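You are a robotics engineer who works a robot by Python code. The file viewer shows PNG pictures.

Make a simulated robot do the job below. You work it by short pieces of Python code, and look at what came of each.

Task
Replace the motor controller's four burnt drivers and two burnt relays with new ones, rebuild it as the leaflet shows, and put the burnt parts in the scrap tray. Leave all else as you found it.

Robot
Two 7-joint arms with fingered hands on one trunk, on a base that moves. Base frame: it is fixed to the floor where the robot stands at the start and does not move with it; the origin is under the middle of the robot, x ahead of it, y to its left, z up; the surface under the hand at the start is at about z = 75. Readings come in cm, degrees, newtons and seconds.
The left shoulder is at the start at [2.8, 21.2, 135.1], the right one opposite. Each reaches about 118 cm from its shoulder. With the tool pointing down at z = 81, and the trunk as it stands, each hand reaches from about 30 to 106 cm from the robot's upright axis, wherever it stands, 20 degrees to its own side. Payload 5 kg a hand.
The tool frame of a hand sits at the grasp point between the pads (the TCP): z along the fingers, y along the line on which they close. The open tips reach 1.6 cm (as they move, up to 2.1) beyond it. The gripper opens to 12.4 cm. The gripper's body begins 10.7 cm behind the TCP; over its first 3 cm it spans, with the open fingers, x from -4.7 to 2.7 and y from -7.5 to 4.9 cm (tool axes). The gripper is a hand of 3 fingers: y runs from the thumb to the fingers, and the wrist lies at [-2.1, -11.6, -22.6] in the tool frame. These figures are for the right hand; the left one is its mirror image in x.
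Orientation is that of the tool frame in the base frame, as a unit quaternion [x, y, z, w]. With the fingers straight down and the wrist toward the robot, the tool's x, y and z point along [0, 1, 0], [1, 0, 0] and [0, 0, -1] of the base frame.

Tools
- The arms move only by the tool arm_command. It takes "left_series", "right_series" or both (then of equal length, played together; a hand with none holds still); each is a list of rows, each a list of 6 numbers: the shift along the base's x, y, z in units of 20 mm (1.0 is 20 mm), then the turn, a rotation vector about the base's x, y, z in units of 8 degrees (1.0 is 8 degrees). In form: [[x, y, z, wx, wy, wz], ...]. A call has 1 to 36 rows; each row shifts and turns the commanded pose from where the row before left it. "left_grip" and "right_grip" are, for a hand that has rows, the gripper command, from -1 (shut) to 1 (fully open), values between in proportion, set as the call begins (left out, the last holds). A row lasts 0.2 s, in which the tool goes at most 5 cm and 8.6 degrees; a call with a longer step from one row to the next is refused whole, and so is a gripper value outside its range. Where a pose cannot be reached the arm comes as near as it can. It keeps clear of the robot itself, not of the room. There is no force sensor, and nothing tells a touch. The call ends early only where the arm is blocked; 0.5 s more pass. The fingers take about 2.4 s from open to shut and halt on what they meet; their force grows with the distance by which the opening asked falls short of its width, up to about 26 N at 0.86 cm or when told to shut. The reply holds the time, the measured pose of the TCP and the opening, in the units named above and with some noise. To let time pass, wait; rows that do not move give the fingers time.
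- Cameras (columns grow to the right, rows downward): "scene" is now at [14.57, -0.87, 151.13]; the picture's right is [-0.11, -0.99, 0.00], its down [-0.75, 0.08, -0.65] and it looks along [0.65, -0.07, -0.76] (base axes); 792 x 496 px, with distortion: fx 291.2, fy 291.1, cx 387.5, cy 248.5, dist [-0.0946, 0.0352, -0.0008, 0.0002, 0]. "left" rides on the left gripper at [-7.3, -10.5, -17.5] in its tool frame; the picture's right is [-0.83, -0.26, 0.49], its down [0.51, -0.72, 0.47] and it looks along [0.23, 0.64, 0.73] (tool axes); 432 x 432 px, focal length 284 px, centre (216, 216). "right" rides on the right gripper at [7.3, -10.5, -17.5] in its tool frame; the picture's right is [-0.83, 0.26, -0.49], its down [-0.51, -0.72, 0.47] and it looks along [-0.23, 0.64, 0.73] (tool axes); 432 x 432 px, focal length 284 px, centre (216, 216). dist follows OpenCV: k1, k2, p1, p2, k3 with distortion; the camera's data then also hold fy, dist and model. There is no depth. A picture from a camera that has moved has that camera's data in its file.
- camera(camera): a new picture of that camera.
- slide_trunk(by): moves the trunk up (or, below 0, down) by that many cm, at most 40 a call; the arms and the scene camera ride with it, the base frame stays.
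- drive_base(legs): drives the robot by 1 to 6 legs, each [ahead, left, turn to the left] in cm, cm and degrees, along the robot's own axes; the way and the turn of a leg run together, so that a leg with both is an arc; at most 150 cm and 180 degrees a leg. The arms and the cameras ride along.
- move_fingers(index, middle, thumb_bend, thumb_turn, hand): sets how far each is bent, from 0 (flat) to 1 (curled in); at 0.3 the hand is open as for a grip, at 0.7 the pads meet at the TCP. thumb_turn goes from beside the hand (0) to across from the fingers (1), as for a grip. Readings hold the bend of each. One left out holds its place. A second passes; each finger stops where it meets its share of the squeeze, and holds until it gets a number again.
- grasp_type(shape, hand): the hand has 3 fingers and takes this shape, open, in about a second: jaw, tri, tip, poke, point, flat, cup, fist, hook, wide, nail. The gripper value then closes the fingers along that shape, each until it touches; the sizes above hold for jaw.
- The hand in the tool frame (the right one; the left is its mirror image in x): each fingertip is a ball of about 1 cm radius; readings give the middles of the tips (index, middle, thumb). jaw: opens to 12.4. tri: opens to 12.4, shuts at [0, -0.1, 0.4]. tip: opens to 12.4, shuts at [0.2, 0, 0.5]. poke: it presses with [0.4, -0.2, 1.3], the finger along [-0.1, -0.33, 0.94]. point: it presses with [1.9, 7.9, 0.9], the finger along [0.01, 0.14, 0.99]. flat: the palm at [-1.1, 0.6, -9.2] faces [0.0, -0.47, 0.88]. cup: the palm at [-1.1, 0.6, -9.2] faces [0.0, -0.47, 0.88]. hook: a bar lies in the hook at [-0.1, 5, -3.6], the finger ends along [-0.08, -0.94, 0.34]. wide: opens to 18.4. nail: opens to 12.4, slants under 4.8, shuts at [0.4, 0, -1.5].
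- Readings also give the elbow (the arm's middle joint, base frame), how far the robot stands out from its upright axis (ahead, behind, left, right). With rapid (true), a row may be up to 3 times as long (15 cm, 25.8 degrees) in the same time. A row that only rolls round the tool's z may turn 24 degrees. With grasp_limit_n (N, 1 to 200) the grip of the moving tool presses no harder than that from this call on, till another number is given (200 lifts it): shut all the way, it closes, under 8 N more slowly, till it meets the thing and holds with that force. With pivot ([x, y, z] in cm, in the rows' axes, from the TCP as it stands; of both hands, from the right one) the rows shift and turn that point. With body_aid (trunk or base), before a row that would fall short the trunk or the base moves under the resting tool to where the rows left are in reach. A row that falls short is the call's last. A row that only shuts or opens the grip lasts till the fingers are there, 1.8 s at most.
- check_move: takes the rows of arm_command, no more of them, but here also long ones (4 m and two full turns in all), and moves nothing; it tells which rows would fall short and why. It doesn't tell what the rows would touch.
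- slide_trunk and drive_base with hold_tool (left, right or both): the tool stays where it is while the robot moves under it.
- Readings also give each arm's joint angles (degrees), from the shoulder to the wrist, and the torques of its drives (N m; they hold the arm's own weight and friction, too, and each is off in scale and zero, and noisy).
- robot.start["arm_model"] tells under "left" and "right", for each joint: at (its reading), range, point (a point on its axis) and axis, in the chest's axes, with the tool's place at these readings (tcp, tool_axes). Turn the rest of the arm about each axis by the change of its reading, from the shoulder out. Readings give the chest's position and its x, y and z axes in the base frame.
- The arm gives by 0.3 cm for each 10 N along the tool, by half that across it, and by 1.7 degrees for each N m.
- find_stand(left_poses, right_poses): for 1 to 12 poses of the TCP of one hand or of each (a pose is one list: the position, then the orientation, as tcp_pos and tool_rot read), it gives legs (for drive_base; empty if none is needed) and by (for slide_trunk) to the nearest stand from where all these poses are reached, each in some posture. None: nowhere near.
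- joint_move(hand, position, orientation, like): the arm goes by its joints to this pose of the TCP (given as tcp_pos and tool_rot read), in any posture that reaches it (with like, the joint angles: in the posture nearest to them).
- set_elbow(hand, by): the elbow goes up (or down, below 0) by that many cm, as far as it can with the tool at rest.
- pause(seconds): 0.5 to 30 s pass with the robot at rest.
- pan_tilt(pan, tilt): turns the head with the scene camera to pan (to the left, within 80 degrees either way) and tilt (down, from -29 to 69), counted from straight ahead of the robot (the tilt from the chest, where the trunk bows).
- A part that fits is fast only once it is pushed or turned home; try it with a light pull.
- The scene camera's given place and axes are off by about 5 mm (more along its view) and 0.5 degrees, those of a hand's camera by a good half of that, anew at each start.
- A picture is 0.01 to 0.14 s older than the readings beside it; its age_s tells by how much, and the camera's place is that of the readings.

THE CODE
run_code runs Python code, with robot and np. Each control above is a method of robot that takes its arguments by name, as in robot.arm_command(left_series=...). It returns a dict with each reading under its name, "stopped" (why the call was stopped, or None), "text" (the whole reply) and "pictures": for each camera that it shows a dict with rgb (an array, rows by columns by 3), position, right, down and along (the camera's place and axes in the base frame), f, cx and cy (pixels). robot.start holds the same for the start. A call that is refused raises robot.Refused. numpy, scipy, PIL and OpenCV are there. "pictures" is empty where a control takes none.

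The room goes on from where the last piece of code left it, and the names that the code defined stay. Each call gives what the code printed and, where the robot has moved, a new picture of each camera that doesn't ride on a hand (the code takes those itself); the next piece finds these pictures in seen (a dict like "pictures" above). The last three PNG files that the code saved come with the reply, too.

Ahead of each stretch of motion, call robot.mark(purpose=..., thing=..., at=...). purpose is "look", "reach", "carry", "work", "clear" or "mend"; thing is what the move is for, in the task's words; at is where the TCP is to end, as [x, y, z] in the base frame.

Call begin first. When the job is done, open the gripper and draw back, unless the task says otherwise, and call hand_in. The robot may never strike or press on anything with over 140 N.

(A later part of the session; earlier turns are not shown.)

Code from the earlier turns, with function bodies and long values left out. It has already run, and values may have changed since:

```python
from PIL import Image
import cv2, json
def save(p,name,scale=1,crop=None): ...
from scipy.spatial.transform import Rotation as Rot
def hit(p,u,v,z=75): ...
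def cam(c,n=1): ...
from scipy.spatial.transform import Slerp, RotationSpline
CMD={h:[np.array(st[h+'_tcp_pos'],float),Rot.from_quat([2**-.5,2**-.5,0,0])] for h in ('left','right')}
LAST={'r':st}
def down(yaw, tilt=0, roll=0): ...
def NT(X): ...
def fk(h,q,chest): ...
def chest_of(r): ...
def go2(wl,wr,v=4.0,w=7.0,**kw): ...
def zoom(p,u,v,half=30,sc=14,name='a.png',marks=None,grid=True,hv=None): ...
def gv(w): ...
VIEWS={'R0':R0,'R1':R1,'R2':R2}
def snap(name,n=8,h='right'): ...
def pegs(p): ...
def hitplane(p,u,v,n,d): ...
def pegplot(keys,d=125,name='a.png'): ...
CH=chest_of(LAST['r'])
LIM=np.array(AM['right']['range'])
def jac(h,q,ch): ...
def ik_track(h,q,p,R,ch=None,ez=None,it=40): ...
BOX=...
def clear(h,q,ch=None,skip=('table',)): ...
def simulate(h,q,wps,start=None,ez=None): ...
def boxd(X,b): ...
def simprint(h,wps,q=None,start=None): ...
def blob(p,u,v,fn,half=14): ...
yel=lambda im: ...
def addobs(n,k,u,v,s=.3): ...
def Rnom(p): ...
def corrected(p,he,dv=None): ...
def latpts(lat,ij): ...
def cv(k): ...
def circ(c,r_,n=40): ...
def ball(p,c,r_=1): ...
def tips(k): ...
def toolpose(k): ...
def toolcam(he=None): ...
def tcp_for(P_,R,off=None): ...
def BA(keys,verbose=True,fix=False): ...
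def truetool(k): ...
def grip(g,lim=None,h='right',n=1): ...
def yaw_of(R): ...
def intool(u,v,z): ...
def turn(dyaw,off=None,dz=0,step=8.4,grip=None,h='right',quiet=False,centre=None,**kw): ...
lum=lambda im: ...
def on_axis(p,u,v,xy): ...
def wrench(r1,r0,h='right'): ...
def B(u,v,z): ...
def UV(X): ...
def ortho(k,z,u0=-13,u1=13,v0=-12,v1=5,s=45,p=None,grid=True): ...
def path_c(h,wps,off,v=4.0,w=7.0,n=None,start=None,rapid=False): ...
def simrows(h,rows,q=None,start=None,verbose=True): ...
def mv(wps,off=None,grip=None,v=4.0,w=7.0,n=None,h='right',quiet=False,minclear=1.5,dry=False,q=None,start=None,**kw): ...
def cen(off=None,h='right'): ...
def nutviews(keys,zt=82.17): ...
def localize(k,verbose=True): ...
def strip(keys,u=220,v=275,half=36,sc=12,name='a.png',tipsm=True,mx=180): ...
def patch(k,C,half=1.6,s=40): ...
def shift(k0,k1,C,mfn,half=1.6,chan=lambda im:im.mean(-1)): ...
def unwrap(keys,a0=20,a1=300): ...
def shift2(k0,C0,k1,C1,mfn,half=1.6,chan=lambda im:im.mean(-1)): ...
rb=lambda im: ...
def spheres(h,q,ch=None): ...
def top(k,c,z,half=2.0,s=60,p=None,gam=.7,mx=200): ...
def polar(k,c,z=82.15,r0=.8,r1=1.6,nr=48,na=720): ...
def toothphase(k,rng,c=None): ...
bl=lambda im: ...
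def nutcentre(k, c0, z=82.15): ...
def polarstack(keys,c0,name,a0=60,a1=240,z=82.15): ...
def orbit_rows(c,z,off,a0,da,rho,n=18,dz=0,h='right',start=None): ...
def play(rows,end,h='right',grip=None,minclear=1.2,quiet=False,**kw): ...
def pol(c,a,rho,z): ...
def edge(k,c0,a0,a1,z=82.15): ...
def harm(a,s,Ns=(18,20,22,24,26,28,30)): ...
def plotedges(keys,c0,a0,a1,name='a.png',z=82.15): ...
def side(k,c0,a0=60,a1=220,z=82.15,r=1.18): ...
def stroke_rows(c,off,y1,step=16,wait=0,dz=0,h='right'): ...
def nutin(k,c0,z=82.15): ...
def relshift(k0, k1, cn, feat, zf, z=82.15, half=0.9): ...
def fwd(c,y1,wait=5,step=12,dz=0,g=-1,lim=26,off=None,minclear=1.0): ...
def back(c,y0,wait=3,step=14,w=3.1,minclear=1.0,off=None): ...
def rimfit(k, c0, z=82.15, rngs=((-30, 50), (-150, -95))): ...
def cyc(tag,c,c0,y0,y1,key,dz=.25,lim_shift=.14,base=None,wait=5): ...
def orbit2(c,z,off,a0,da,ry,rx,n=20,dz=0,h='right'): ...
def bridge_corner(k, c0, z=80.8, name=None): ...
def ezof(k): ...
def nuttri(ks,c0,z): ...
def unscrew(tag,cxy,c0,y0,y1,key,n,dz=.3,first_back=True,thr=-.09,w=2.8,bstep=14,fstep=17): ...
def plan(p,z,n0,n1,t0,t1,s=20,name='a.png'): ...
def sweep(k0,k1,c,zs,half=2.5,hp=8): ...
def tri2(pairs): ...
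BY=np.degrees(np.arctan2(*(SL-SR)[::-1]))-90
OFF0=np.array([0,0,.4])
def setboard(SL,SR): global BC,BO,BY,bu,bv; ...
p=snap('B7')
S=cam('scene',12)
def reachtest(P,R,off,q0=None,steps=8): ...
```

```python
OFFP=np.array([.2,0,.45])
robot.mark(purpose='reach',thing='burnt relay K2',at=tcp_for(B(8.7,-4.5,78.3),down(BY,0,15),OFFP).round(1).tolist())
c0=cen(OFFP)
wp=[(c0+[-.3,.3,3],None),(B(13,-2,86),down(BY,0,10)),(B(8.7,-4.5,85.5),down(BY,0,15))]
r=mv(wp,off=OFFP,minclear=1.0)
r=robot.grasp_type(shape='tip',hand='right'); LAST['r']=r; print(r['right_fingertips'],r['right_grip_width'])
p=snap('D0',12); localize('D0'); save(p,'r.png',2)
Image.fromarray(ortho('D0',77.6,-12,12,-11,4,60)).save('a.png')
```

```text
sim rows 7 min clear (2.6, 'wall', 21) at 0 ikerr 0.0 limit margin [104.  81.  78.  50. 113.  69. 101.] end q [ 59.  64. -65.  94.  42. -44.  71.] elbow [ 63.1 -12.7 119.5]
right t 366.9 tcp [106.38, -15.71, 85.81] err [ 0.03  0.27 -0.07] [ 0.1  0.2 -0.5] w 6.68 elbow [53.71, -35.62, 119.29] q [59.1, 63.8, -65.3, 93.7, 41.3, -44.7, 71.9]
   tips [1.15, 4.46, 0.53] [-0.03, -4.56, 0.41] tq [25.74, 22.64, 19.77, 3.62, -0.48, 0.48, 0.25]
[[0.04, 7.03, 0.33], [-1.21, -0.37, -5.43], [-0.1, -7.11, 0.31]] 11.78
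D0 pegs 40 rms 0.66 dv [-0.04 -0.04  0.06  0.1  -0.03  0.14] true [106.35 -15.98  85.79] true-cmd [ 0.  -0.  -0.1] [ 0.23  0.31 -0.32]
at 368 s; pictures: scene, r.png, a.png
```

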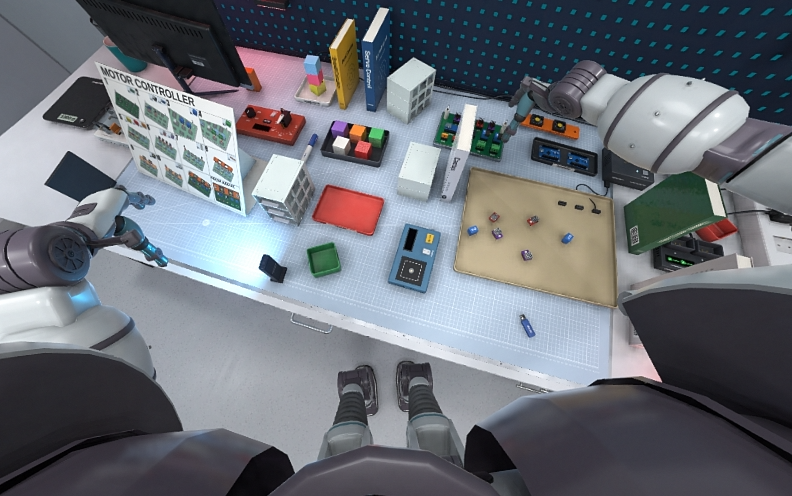

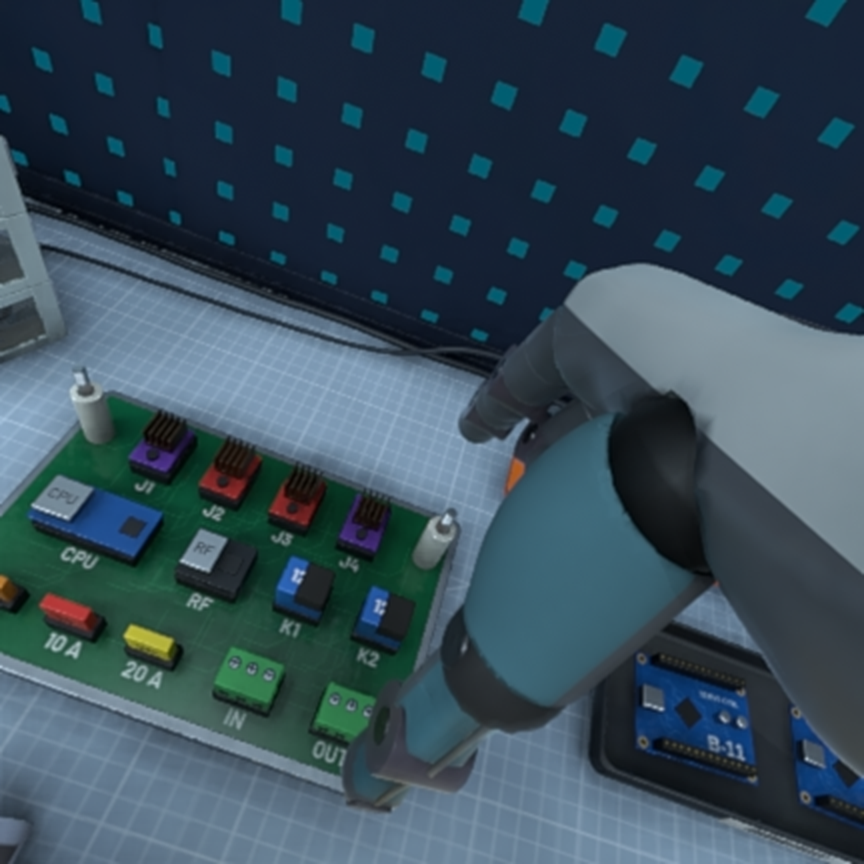

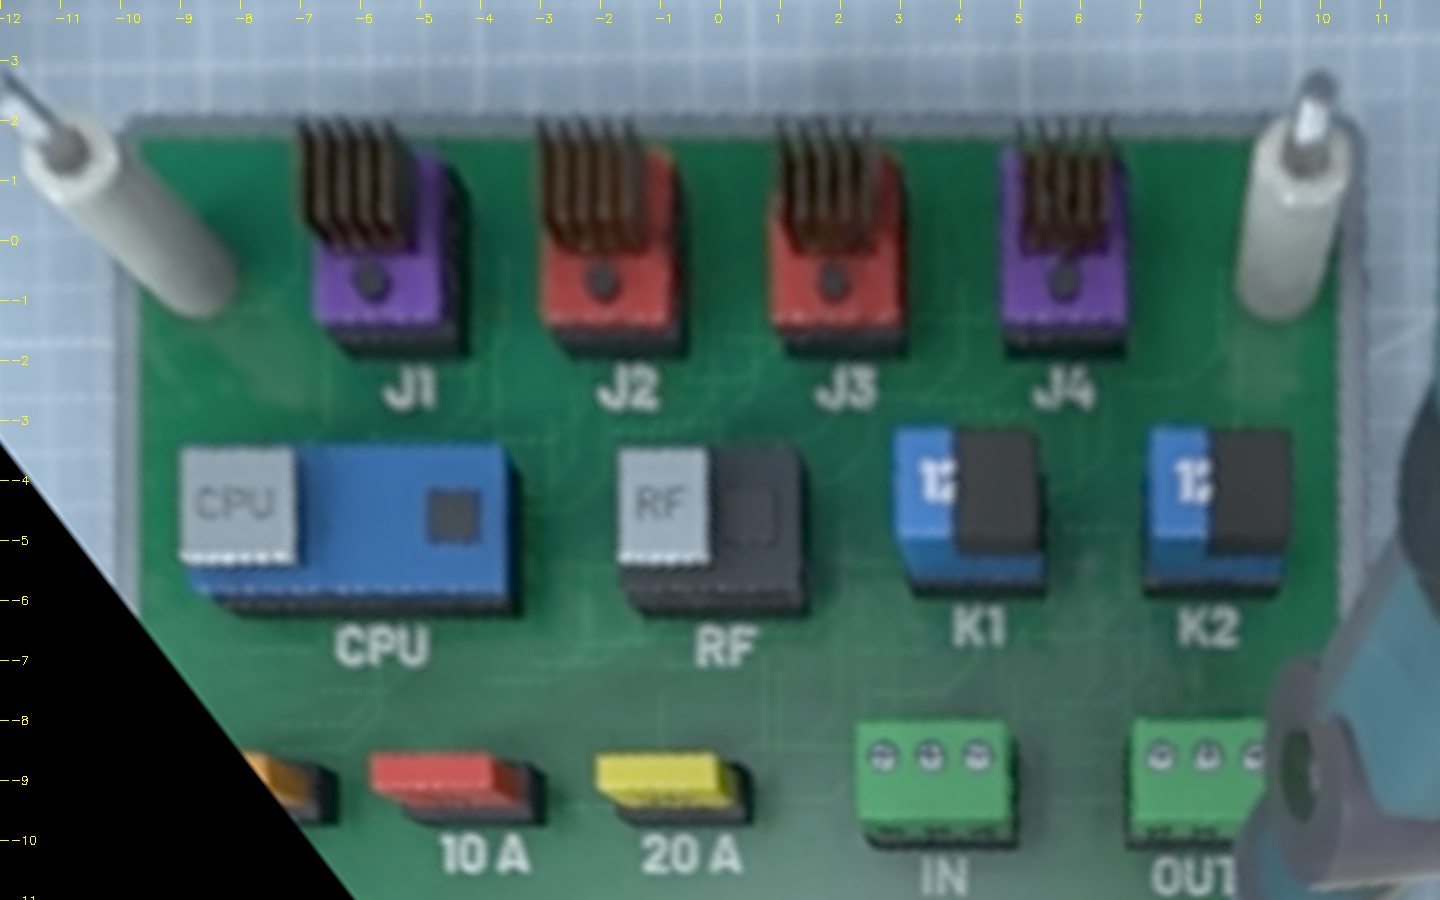

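```python
def sweep2(k0,k1,uv,zref,zs,half=.7):
    # patch defined in k0 by its place on the plane zref; follow its ray
    o=cv(k0)['position']; X=B(uv[0],uv[1],zref); out=[]
    for z in zs:
        c=o+(X-o)*(z-o[2])/(zref-o[2]); a=top(k0,c,z,half,60,gam=1,mx=255)[18:].astype(np.float32).mean(2); b=top(k1,c,z,half,60,gam=1,mx=255)[18:].astype(np.float32).mean(2)
        a-=a.mean(); b-=b.mean(); out.append((a*b).sum()/np.sqrt((a*a).sum()*(b*b).sum()+1e-9))
    z=zs[int(np.argmax(out))]; c=o+(X-o)*(z-o[2])/(zref-o[2]); return UV(c).round(2),round(max(out),2)
for nm,uv,zs in [('RF label',(.1,-6.8),np.arange(75.6,77.2,.02)),('CPU label',(-5.6,-6.8),np.arange(75.6,77.2,.02)),('K1 label',(4.35,-6.4),np.arange(75.6,77.2,.02)),('K2 label',(8.15,-6.4),np.arange(75.6,77.2,.02)),('K1 top',(3.65,-4.0),np.arange(78,79.8,.02)),('K2 top',(7.9,-4.0),np.arange(78,79.8,.02)),('RF top',(-.95,-4.4),np.arange(77,79,.02))]:
    print(nm,[(k,)+sweep2('D0',k,uv,77.6,zs) for k in ('B0','B2','L13')])
print(UV(cv('D0')['position']))
Image.fromarray(np.vstack([ortho('D0',78.9,0,12,-7,-2,120),ortho('B2',78.9,0,12,-7,-2,120)])).save('a.png')
```

```text
RF label [('B0', array([-0.17, -6.45, 76.42]), np.float32(0.98)), ('B2', array([-0.18, -6.44, 76.38]), np.float32(0.96)), ('L13', array([-0.17, -6.46, 76.44]), np.float32(0.78))]
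CPU label [('B0', array([-6.11, -6.46, 76.44]), np.float32(0.95)), ('B2', array([-6.15, -6.43, 76.34]), np.float32(0.94)), ('L13', array([-6.1 , -6.47, 76.46]), np.float32(0.74))]
K1 label [('B0', array([ 4.26, -6.04, 76.42]), np.float32(0.98)), ('B2', array([ 4.26, -6.03, 76.4 ]), np.float32(0.97)), ('L13', array([ 4.27, -6.05, 76.46]), np.float32(0.75))]
K2 label [('B0', array([ 8.23, -6.03, 76.4 ]), np.float32(0.97)), ('B2', array([ 8.23, -6.04, 76.44]), np.float32(0.94)), ('L13', array([ 8.23, -6.05, 76.46]), np.float32(0.53))]
K1 top [('B0', array([ 3.83, -4.71, 79.38]), np.float32(0.62)), ('B2', array([ 3.82, -4.69, 79.34]), np.float32(0.98)), ('L13', array([ 3.83, -4.71, 79.4 ]), np.float32(0.97))]
K2 top [('B0', array([ 7.8 , -4.68, 79.32]), np.float32(0.99)), ('B2', array([ 7.8 , -4.69, 79.34]), np.float32(0.99)), ('L13', array([ 7.79, -4.71, 79.4 ]), np.float32(0.97))]
RF top [('B0', array([-0.74, -4.7 , 78.38]), np.float32(0.97)), ('B2', array([-0.75, -4.68, 78.34]), np.float32(0.91)), ('L13', array([-0.73, -4.71, 78.42]), np.float32(0.93))]
[  6.31721867 -14.73177693 104.67248071]
at 368 s; pictures: a.png
```

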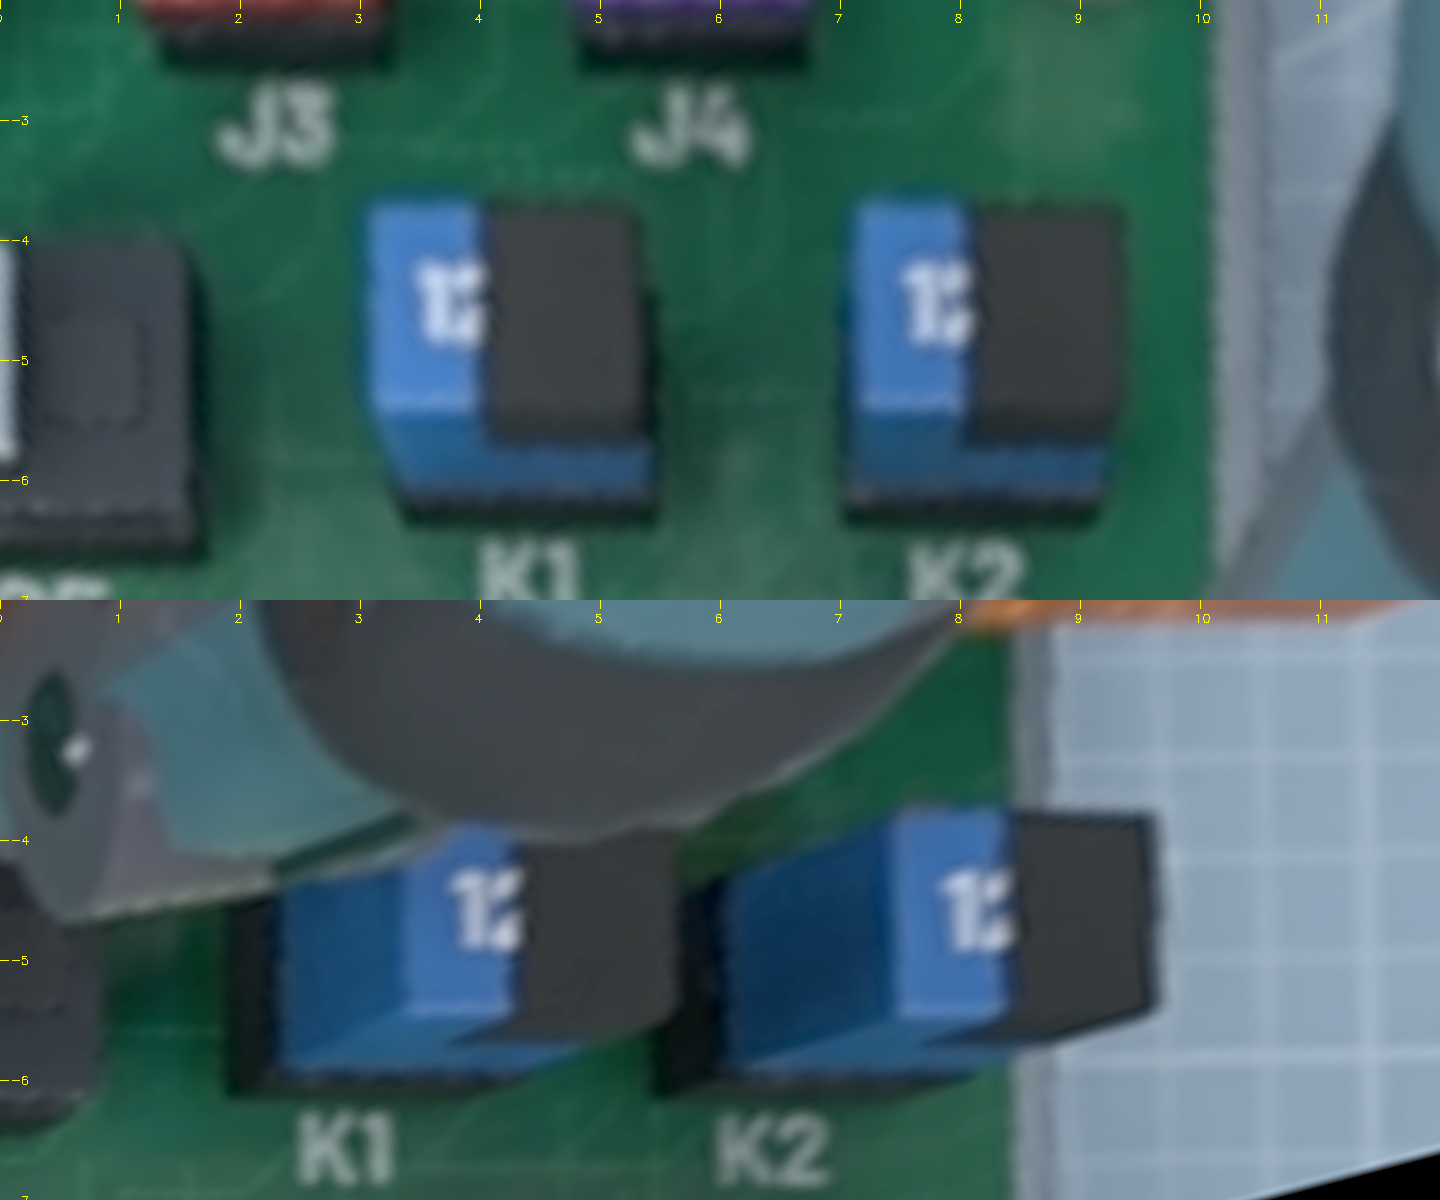

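```python
S=cam('scene',24); VIEWS['S4']=S
parts={'relA':(473,230),'relB':(567,238),'redA':(494,217),'redB':(532,220),'purA':(497,233),'purB':(526,255)}
ims=[]
for k,(u,v) in parts.items():
    X=hit(S,u,v,76.5); print(k,X.round(1),NT(X)); n_,t_,_=NT(X)
    ims.append(plan(S,77.3 if k.startswith('rel') else 76.4,n_-3,n_+3,t_-3,t_+3,70,None)[:420,:420]); cv2.putText(ims[-1],k,(150,30),0,.8,(255,255,0),2)
Image.fromarray(np.vstack([np.hstack(ims[:3]),np.hstack(ims[3:])])).save('a.png')
Image.fromarray(np.hstack([cv2.resize(VIEWS[k]['rgb'],None,fx=1.2,fy=1.2) for k in ('R0','R1','R2')])).save('b.png')
```

```text
relA [75.8 -0.4 76.5] [70.3 28.3 76.5]
relB [ 70.7 -26.6  76.5] [75.5  2.2 76.5]
redA [79.1 -7.3 76.5] [76.  23.3 76.5]
redB [ 77.2 -18.1  76.5] [78.2 12.6 76.5]
purA [74.2 -6.9 76.5] [71.3 21.7 76.5]
purB [ 67.1 -13.4  76.5] [67.1 13.1 76.5]
at 368 s; pictures: a.png, b.png
```

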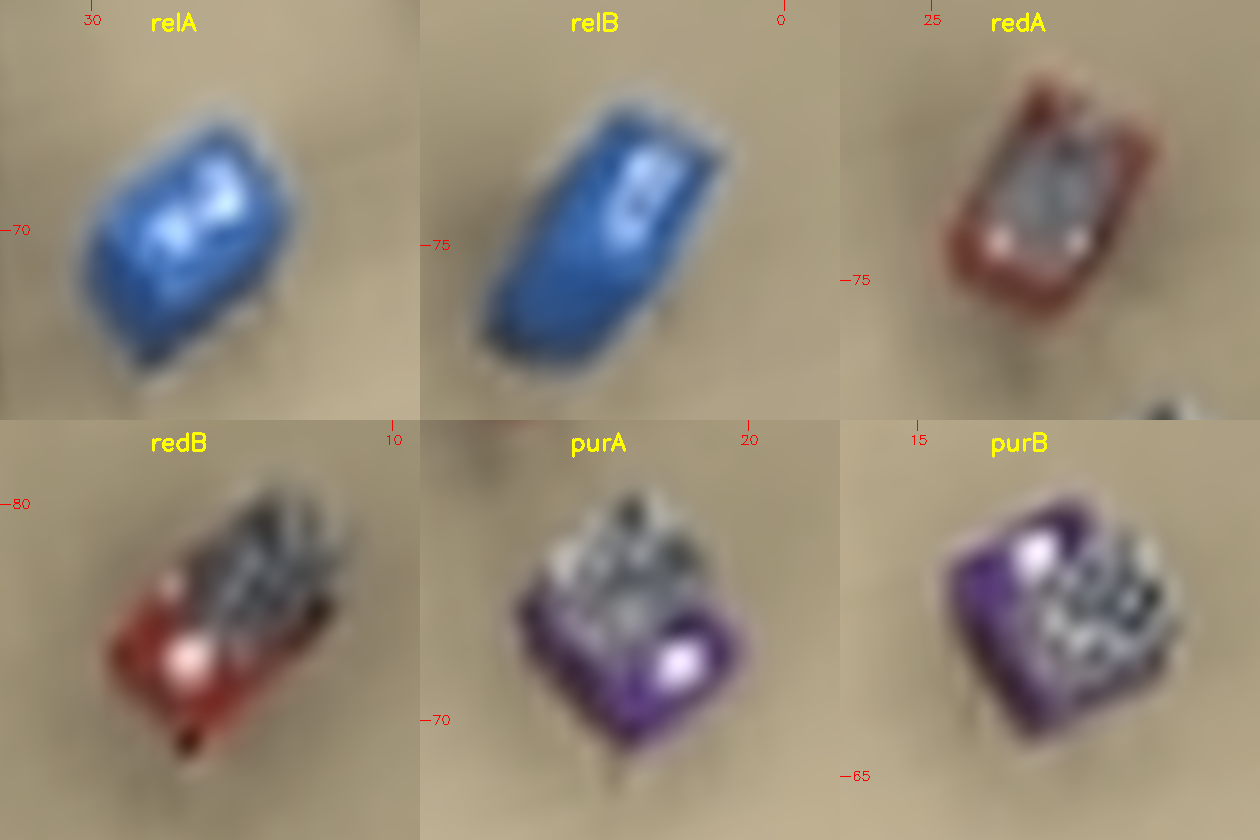

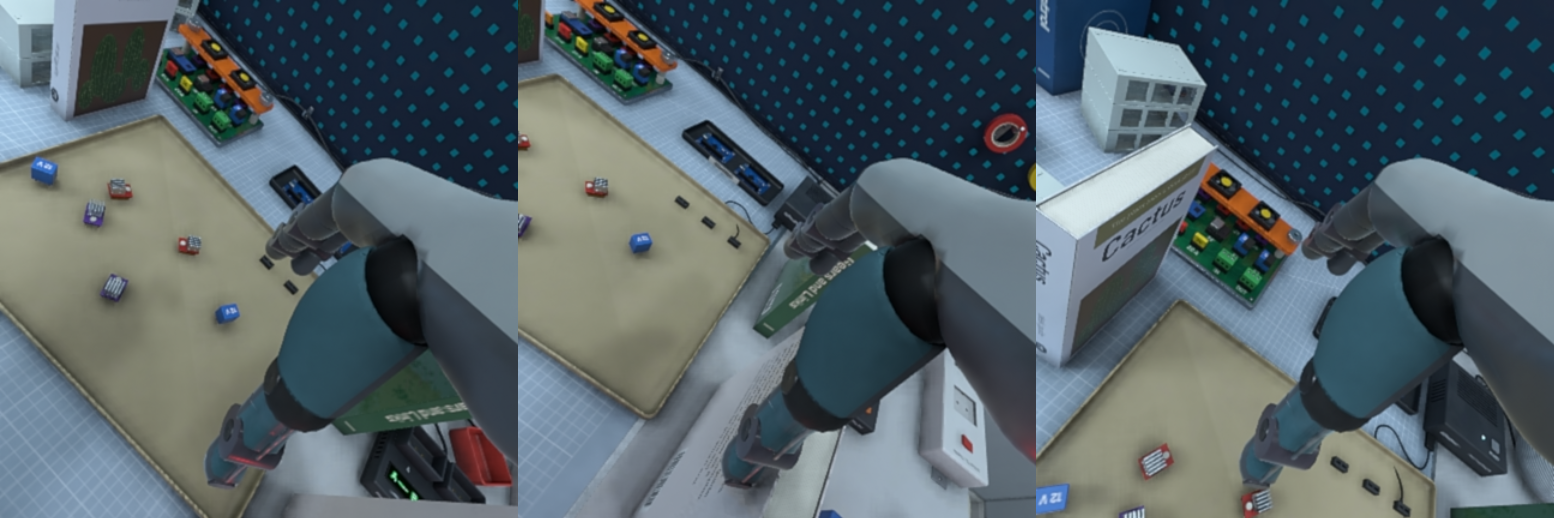

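```python
for k in ('R0','R1','R2'):
    if 'rgbf' not in VIEWS[k]: VIEWS[k]['rgbf']=VIEWS[k]['rgb'].astype(np.float32)
PM={k:hit(S,u,v,77.2 if k.startswith('rel') else 76.3) for k,(u,v) in parts.items()}
rows_=[]
for vk in ('R0','R2'):
    rows_.append(np.hstack([top(vk,PM[k],77.6 if k.startswith('rel') else 76.4,3.2,40,mx=230) for k in parts]))
rows_.append(np.hstack([top('S4',PM[k],77.6 if k.startswith('rel') else 76.4,3.2,40,p=S,mx=230) for k in parts]))
Image.fromarray(np.vstack(rows_)).save('a.png'); print({k:v.round(1) for k,v in PM.items()}); print([cv(k)['position'].round(1) for k in ('R0','R1','R2')])
```

```text
{'relA': array([75.5, -0.2, 77.2]), 'relB': array([ 70.5, -26.1,  77.2]), 'redA': array([79.2, -7.4, 76.3]), 'redB': array([ 77.2, -18.2,  76.3]), 'purA': array([74.3, -7. , 76.3]), 'purB': array([ 67.1, -13.5,  76.3])}
[array([ 50.4, -17.2, 113. ]), array([ 41.5, -27.3, 115.5]), array([ 74.1,  -0.7, 115.5])]
at 368 s; pictures: a.png
```

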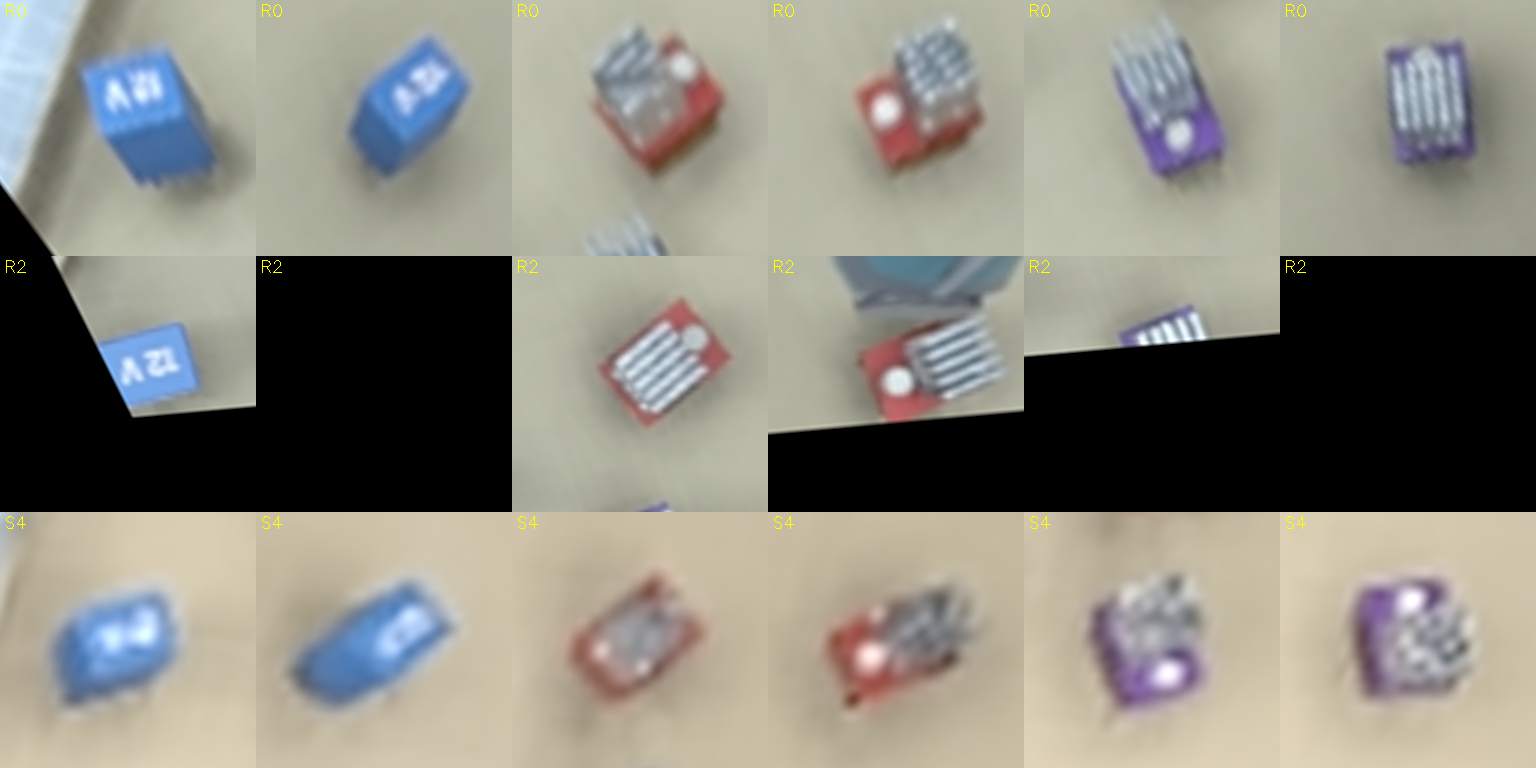

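```python
print(LIM)
PY={'relA':-165,'relB':-140,'redA':130,'redB':-68,'purA':22,'purB':-176}
def yawscan(P,roll,sgn,ez=None,q0=None,lim=230):
    q,e=reachtest(P+[0,0,6],down(-23,0,roll),OFFP,q0); out=[]
    for d in range(0,lim,8):
        y=-23+sgn*d; R=down(y,0,roll); q,e=ik_track('right',q,tcp_for(P,R,OFFP),R,ez=ez)
        m=np.minimum(q-LIM[:,0],LIM[:,1]-q); out.append((y,round(e,1),int(m.min()),int(m.argmin())+1,clear('right',q)[:2],NT(fk('right',q,CH)[2][3]),q.round()))
    return out
for k in ('purB','relA','relB','redA'):
    for sgn in (-1,1):
        o=yawscan(PM[k],15,sgn); ok=[a for a in o if a[1]<.3]; last=None
        for a in o:
            if a[2]<4 or a[1]>.3: break
            last=a
        print(k,sgn,'reaches',last,'min clear',min(a[4] for a in o if abs(a[0]+23)<=abs(last[0]+23)))
```

```text
[[ -66.  170.]
 [ -23.  147.]
 [-147.  147.]
 [   2.  144.]
 [-164.  164.]
 [-115.  115.]
 [-172.  172.]]
purB -1 reaches (-87, np.float64(0.0), 6, 7, (9.8, 'ferns'), array([ 54.2, -19.3, 118.4]), array([ 35.,  72., -79., 132.,  10., -97., 166.])) min clear (7.8, 'ferns')
purB 1 reaches (177, np.float64(0.0), 4, 6, (4.2, 'ferns'), array([ 56.7, -13.4, 111.1]), array([  36.,   60.,  -55.,  110., -108.,  110.,   54.])) min clear (4.2, 'ferns')
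relA -1 reaches (-79, np.float64(0.0), 6, 6, (1.5, 'ferns'), array([ 54.2, -10.2, 105.1]), array([  30.,   52.,  -64.,  128.,    4., -109.,  147.])) min clear (1.5, 'ferns')
relA 1 reaches (201, np.float64(0.0), 24, 6, (-1.1, 'book'), array([ 75.4,   6. , 123.9]), array([  89.,   41., -120.,  107.,   87.,  -91., -126.])) min clear (-4.2, 'book')
relB -1 reaches (-95, np.float64(0.0), 4, 7, (10.5, 'ferns'), array([ 54.7, -21.8, 127. ]), array([ 55.,  81., -94., 124.,  21., -84., 168.])) min clear (4.5, 'ferns')
relB 1 reaches (1, np.float64(0.0), 19, 7, (1.1, 'ferns'), array([ 47.5, -26. , 134.6]), array([  68.,   95., -110.,  109.,  -56.,   -3.,  152.])) min clear (1.1, 'ferns')
redA -1 reaches (-95, np.float64(0.0), 5, 6, (0.7, 'book'), array([ 55.8, -10.6, 106.9]), array([  33.,   54.,  -60.,  120.,   14., -109.,  156.])) min clear (0.7, 'book')
redA 1 reaches (201, np.float64(0.0), 21, 6, (-4.2, 'book'), array([ 73.6,   1.2, 123.3]), array([  86.,   47., -115.,  102.,   83.,  -93., -136.])) min clear (-4.2, 'book')
at 368 s; pictures: none, as the robot has not moved
```

```python
SLOT={'K1':(4.245,-4.72),'K2':(8.225,-4.72),'J1':(-5.7,.05),'J2':(-1.9,.05),'J3':(1.9,.05),'J4':(5.7,.05)}
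OFFP=np.array([0,0,.4])
RK=down(BY+.3,0,20)
robot.mark(purpose='reach',thing='burnt relay K1',at=tcp_for(B(*SLOT['K1'],78.6),RK,OFFP).round(1).tolist())
r=mv([(B(*SLOT['K1'],84),RK),(B(*SLOT['K1'],81.6),RK)],off=OFFP,grip=gv(2.7),n=9,minclear=1.0)
def tipsUV(k,idx=(0,2)):
    pt,Rt=truetool(k); return [UV(pt+Rt.apply(VIEWS[k]['r']['right_fingertips'][i])).round(2) for i in idx]
p=snap('D1',12); localize('D1'); save(p,'r.png',2); print(r['right_fingertips'],tipsUV('D1'))
Image.fromarray(ortho('D1',77.6,-10,10,-8,4,72)).save('a.png')
```

```text
sim rows 9 min clear (3.2, 'book', 14) at 8 ikerr 0.01 limit margin [111.  82.  82.  50. 123.  71.  97.] end q [ 57.  59. -65.  90.  39. -39.  75.] elbow [ 63.8 -10.1 116.2]
right t 370.4 tcp [107.87, -11.57, 81.91] err [-0.07  0.06 -0.07] [-0.1  0.6 -0.4] w 2.91 elbow [55.14, -33.71, 116.13] q [57.0, 59.2, -65.4, 90.3, 38.6, -39.9, 75.5]
   tips [0.12, 1.93, 0.39] [0.01, -2.28, 0.24] tq [26.09, 21.85, 19.36, 5.76, -0.35, 0.55, 0.29]
D1 pegs 32 rms 0.66 dv [-0.12 -0.13 -0.04  0.08  0.11  0.19] true [107.8  -11.61  81.93] true-cmd [-0.14  0.02 -0.04] [ 0.04  0.69 -0.26]
[[0.12, 1.93, 0.39], [-1.24, -0.44, -5.82], [0.01, -2.28, 0.24]] [array([ 4.17, -2.93, 81.58]), array([ 4.32, -7.14, 81.74])]
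at 370 s; pictures: scene, r.png, a.png
```

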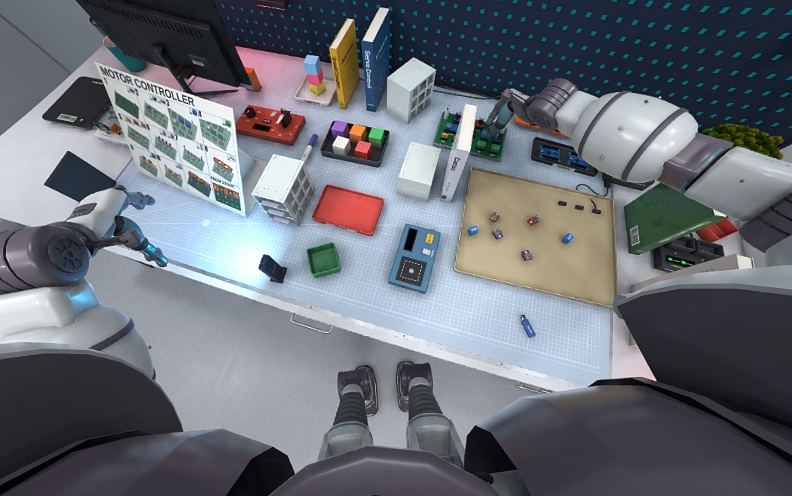

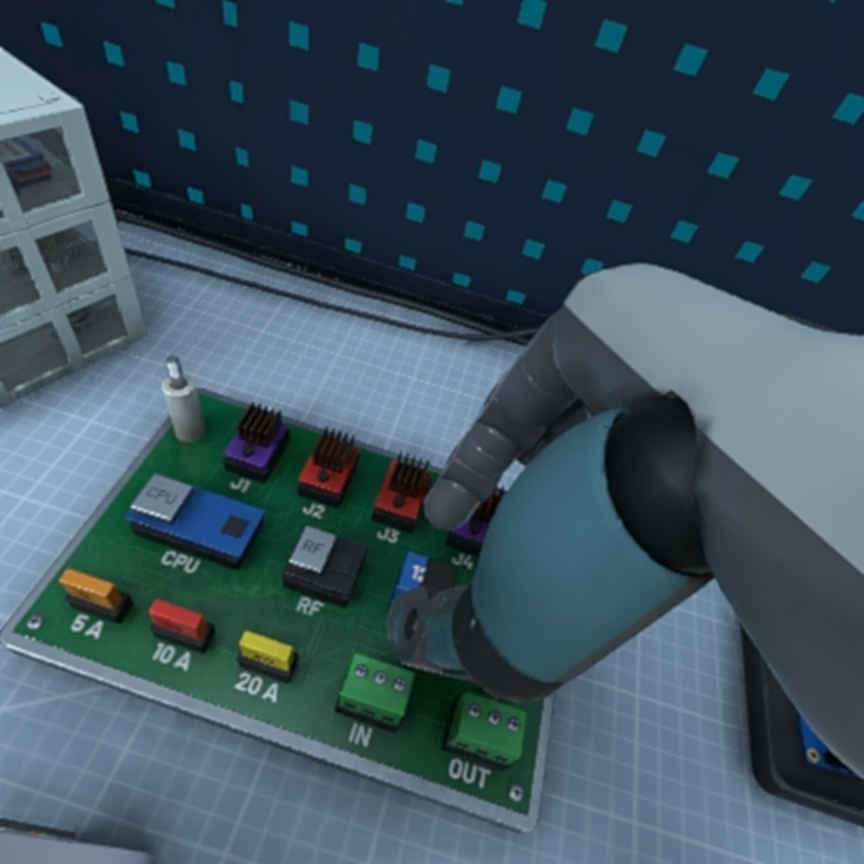

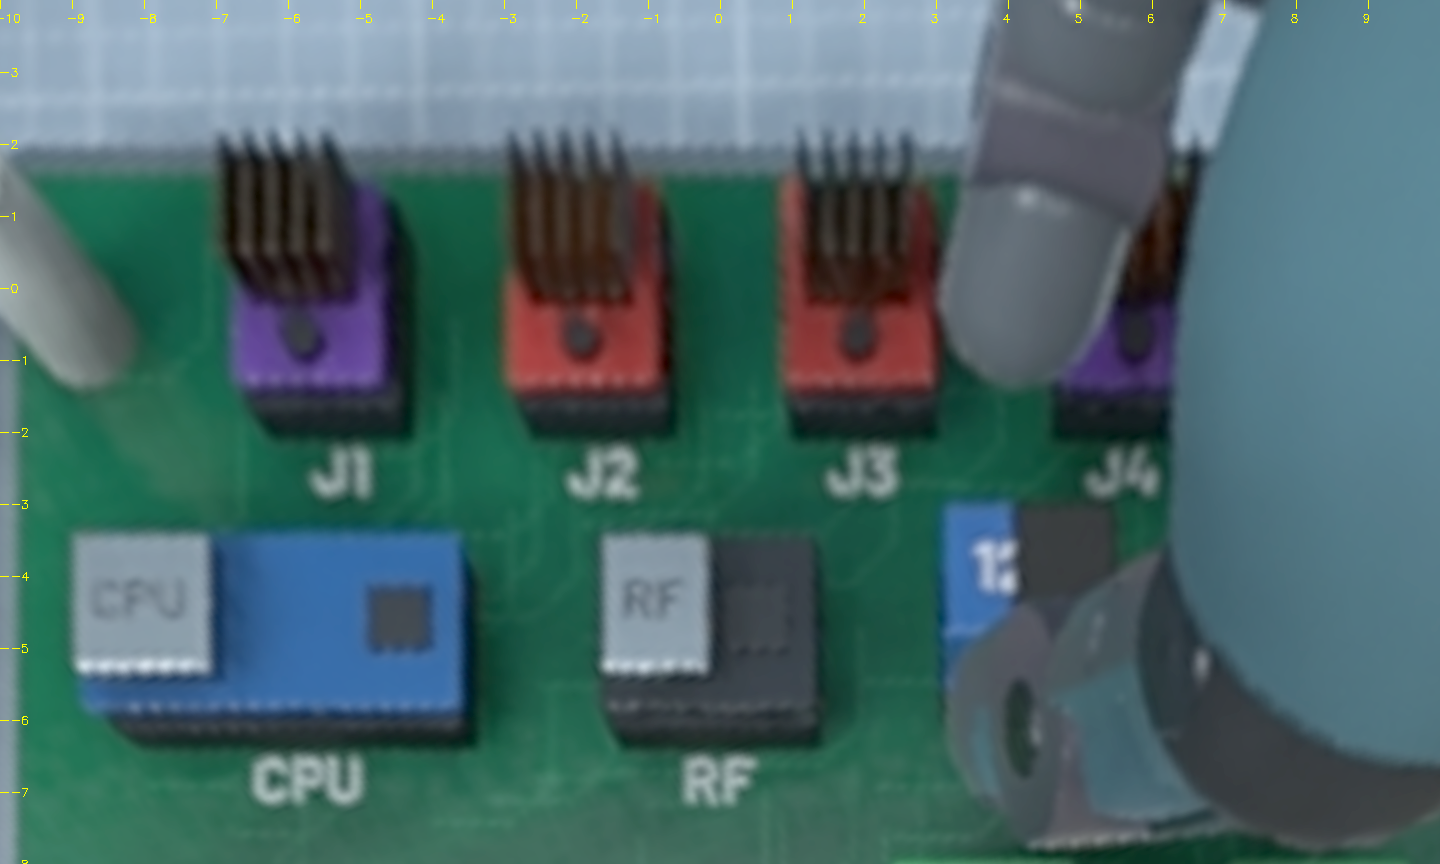

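```python
rr=[robot.camera(camera='right') for i in range(3)]
for x in rr: print(x.get('right_fingertips'),x.get('right_grip_width'),x.get('right_bend'))
p=dict(cv('D1')); p['rgb']=(255*np.clip(p['rgbf']/200,0,1)**.7).astype(np.uint8)
zoom(p,215,280,55,9,'a.png',marks=[ball(toolcam(),np.array(t_)) for t_ in VIEWS['D1']['r']['right_fingertips'] if t_[2]>-4])
```

```text
None None None
None None None
None None None
zoom origin 160 225 scale 9
at 370 s; pictures: a.png
```

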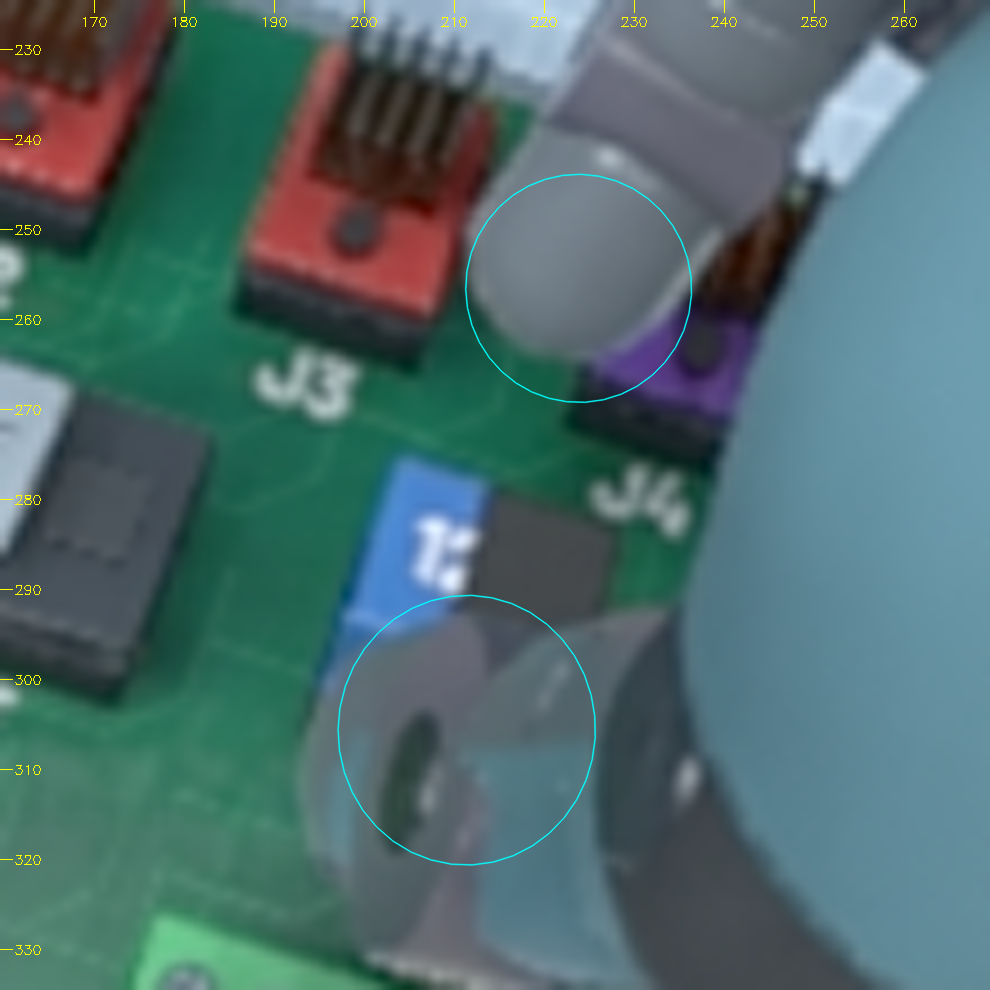

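```python
r=mv([(B(SLOT['K1'][0],SLOT['K1'][1]+.12,78.55),None)],off=OFFP,v=1.2,minclear=1.0); rF=r; snap('D2',4); localize('D2'); print(tipsUV('D2'))
r=grip(-1,26); snap('D3'); localize('D3'); print(tipsUV('D3'),wrench(r,rF)[0])
strip(['D2','D3'],220,272,40,9,'a.png')
```

```text
sim rows 4 min clear (2.6, 'book', 14) at 2 ikerr 0.01 limit margin [113.  81.  81.  55. 126.  77.  97.] end q [ 55.  58. -66.  87.  37. -37.  75.] elbow [ 63.8  -9.2 114.9]
right t 371.6 tcp [107.88, -11.61, 78.97] err [-0.17  0.07  0.04] [ 0.1  0.5 -0.3] w 2.8 elbow [55.89, -32.94, 114.85] q [55.3, 57.4, -65.4, 87.3, 37.2, -37.7, 75.4]
   tips [0.16, 2.33, 0.49] [0.02, -2.44, 0.3] tq [24.66, 20.34, 17.58, 5.89, -0.13, 0.48, 0.21]
D2 pegs 25 rms 0.64 dv [-0.1  -0.12  0.06  0.01  0.02  0.06] true [107.95 -11.63  79.01] true-cmd [-0.1   0.05  0.09] [ 0.02  0.59 -0.28]
[array([ 4.06, -2.38, 78.58]), array([ 4.26, -7.15, 78.76])]
grip 373.1 1.37 [[0.66, 1.46, 0.52], [-1.31, -0.43, -6.34], [0.23, -1.48, 0.31]] [107.94, -11.66, 78.75] None
D3 pegs 25 rms 0.58 dv [-0.07  0.06 -0.06  0.15  0.14  0.25] true [107.88 -11.66  78.83] true-cmd [-0.17  0.01 -0.1 ] [-0.04  0.77 -0.41]
[array([ 3.64, -3.3 , 78.54]), array([ 4.11, -6.24, 78.63])] [ 2.55  2.23  4.97 -0.1  -0.18  0.  ]
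zoom origin 180 232 scale 9
zoom origin 180 232 scale 9
at 373 s; pictures: scene, a.png
```

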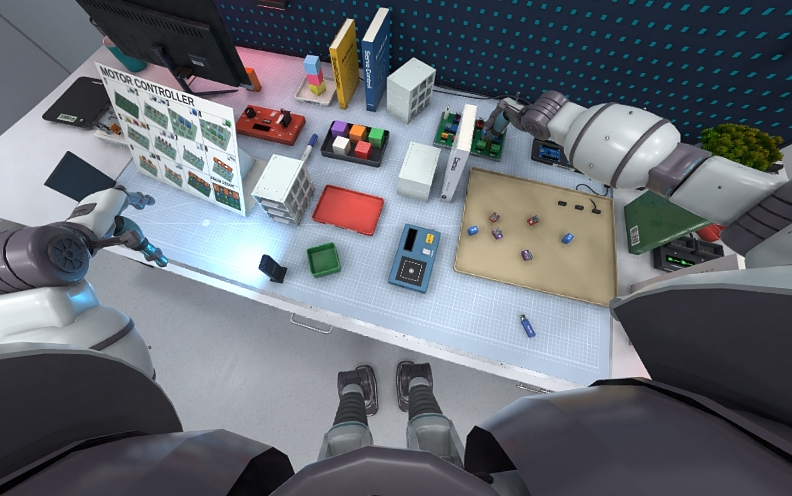

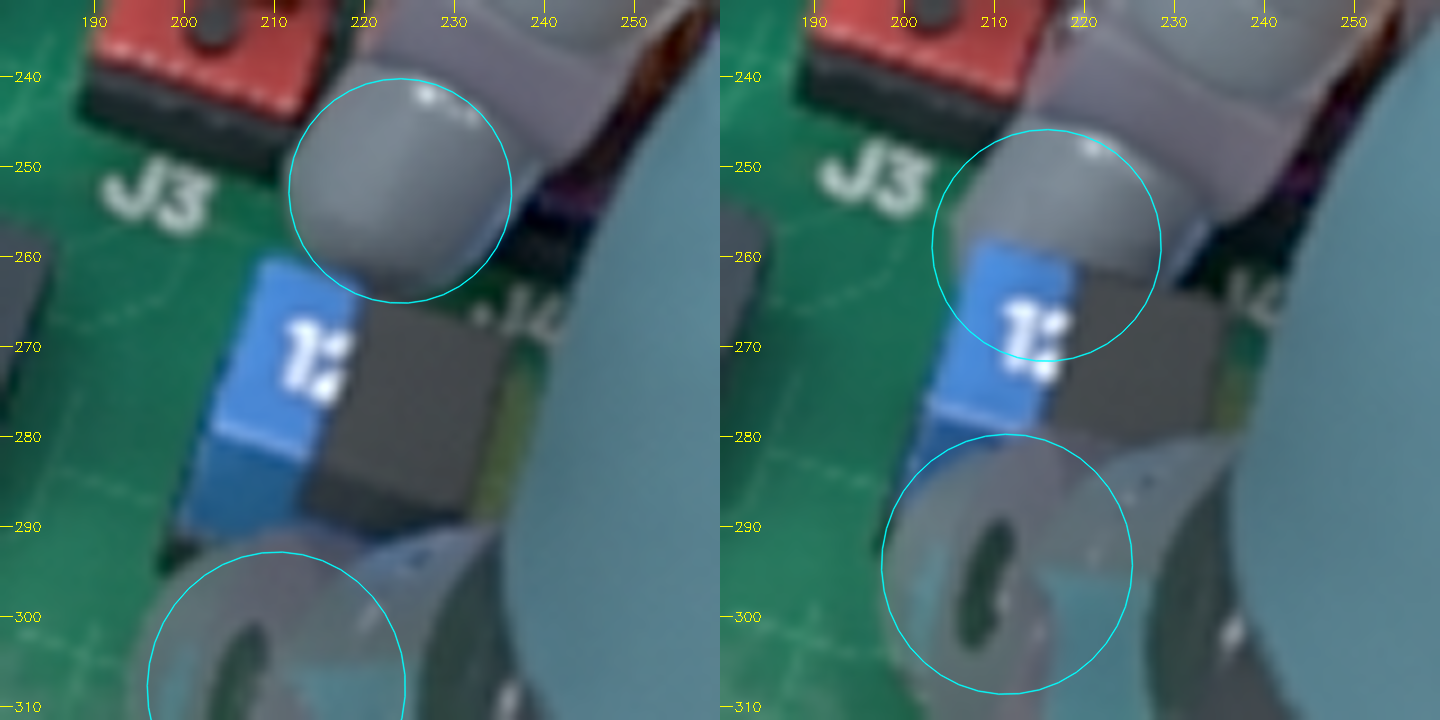

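```python
robot.mark(purpose='work',thing='burnt relay K1',at=(CMD['right'][0]+[0,0,2.2]).round(1).tolist())
r=mv([(cen(OFFP)+[0,0,.6],None)],off=OFFP,v=.3,minclear=1.0); snap('D4',4); localize('D4'); print(tipsUV('D4'),wrench(r,rF)[0])
strip(['D3','D4'],220,272,40,9,'a.png',tipsm=False)
```

```text
sim rows 2 min clear (2.6, 'book', 14) at 0 ikerr 0.01 limit margin [115.  81.  82.  57. 127.  78.  97.] end q [ 55.  58. -65.  87.  37. -37.  75.] elbow [ 63.8  -9.4 115.1]
right t 374.0 tcp [107.98, -11.43, 78.87] err [-0.07  0.25 -0.66] [-0.1  0.6 -0.7] w 1.16 elbow [55.58, -32.79, 114.7] q [55.2, 57.4, -65.1, 87.7, 36.8, -38.3, 75.9]
   tips [0.8, 1.32, 0.51] [-0.11, -1.62, 0.32] tq [36.51, 22.54, 27.31, 9.1, -0.75, 2.89, 0.56]
D4 pegs 25 rms 0.64 dv [-0.11  0.02  0.05 -0.02  0.07  0.15] true [107.99 -11.44  79.02] true-cmd [-0.06  0.23 -0.51] [-0.09  0.89 -0.55]
[array([ 3.27, -3.42, 78.79]), array([ 4.18, -6.37, 78.7 ])] [ 0.98 -0.92 15.84  0.3  -0.26  0.35]
zoom origin 180 232 scale 9
zoom origin 180 232 scale 9
at 374 s; pictures: scene, a.png
```

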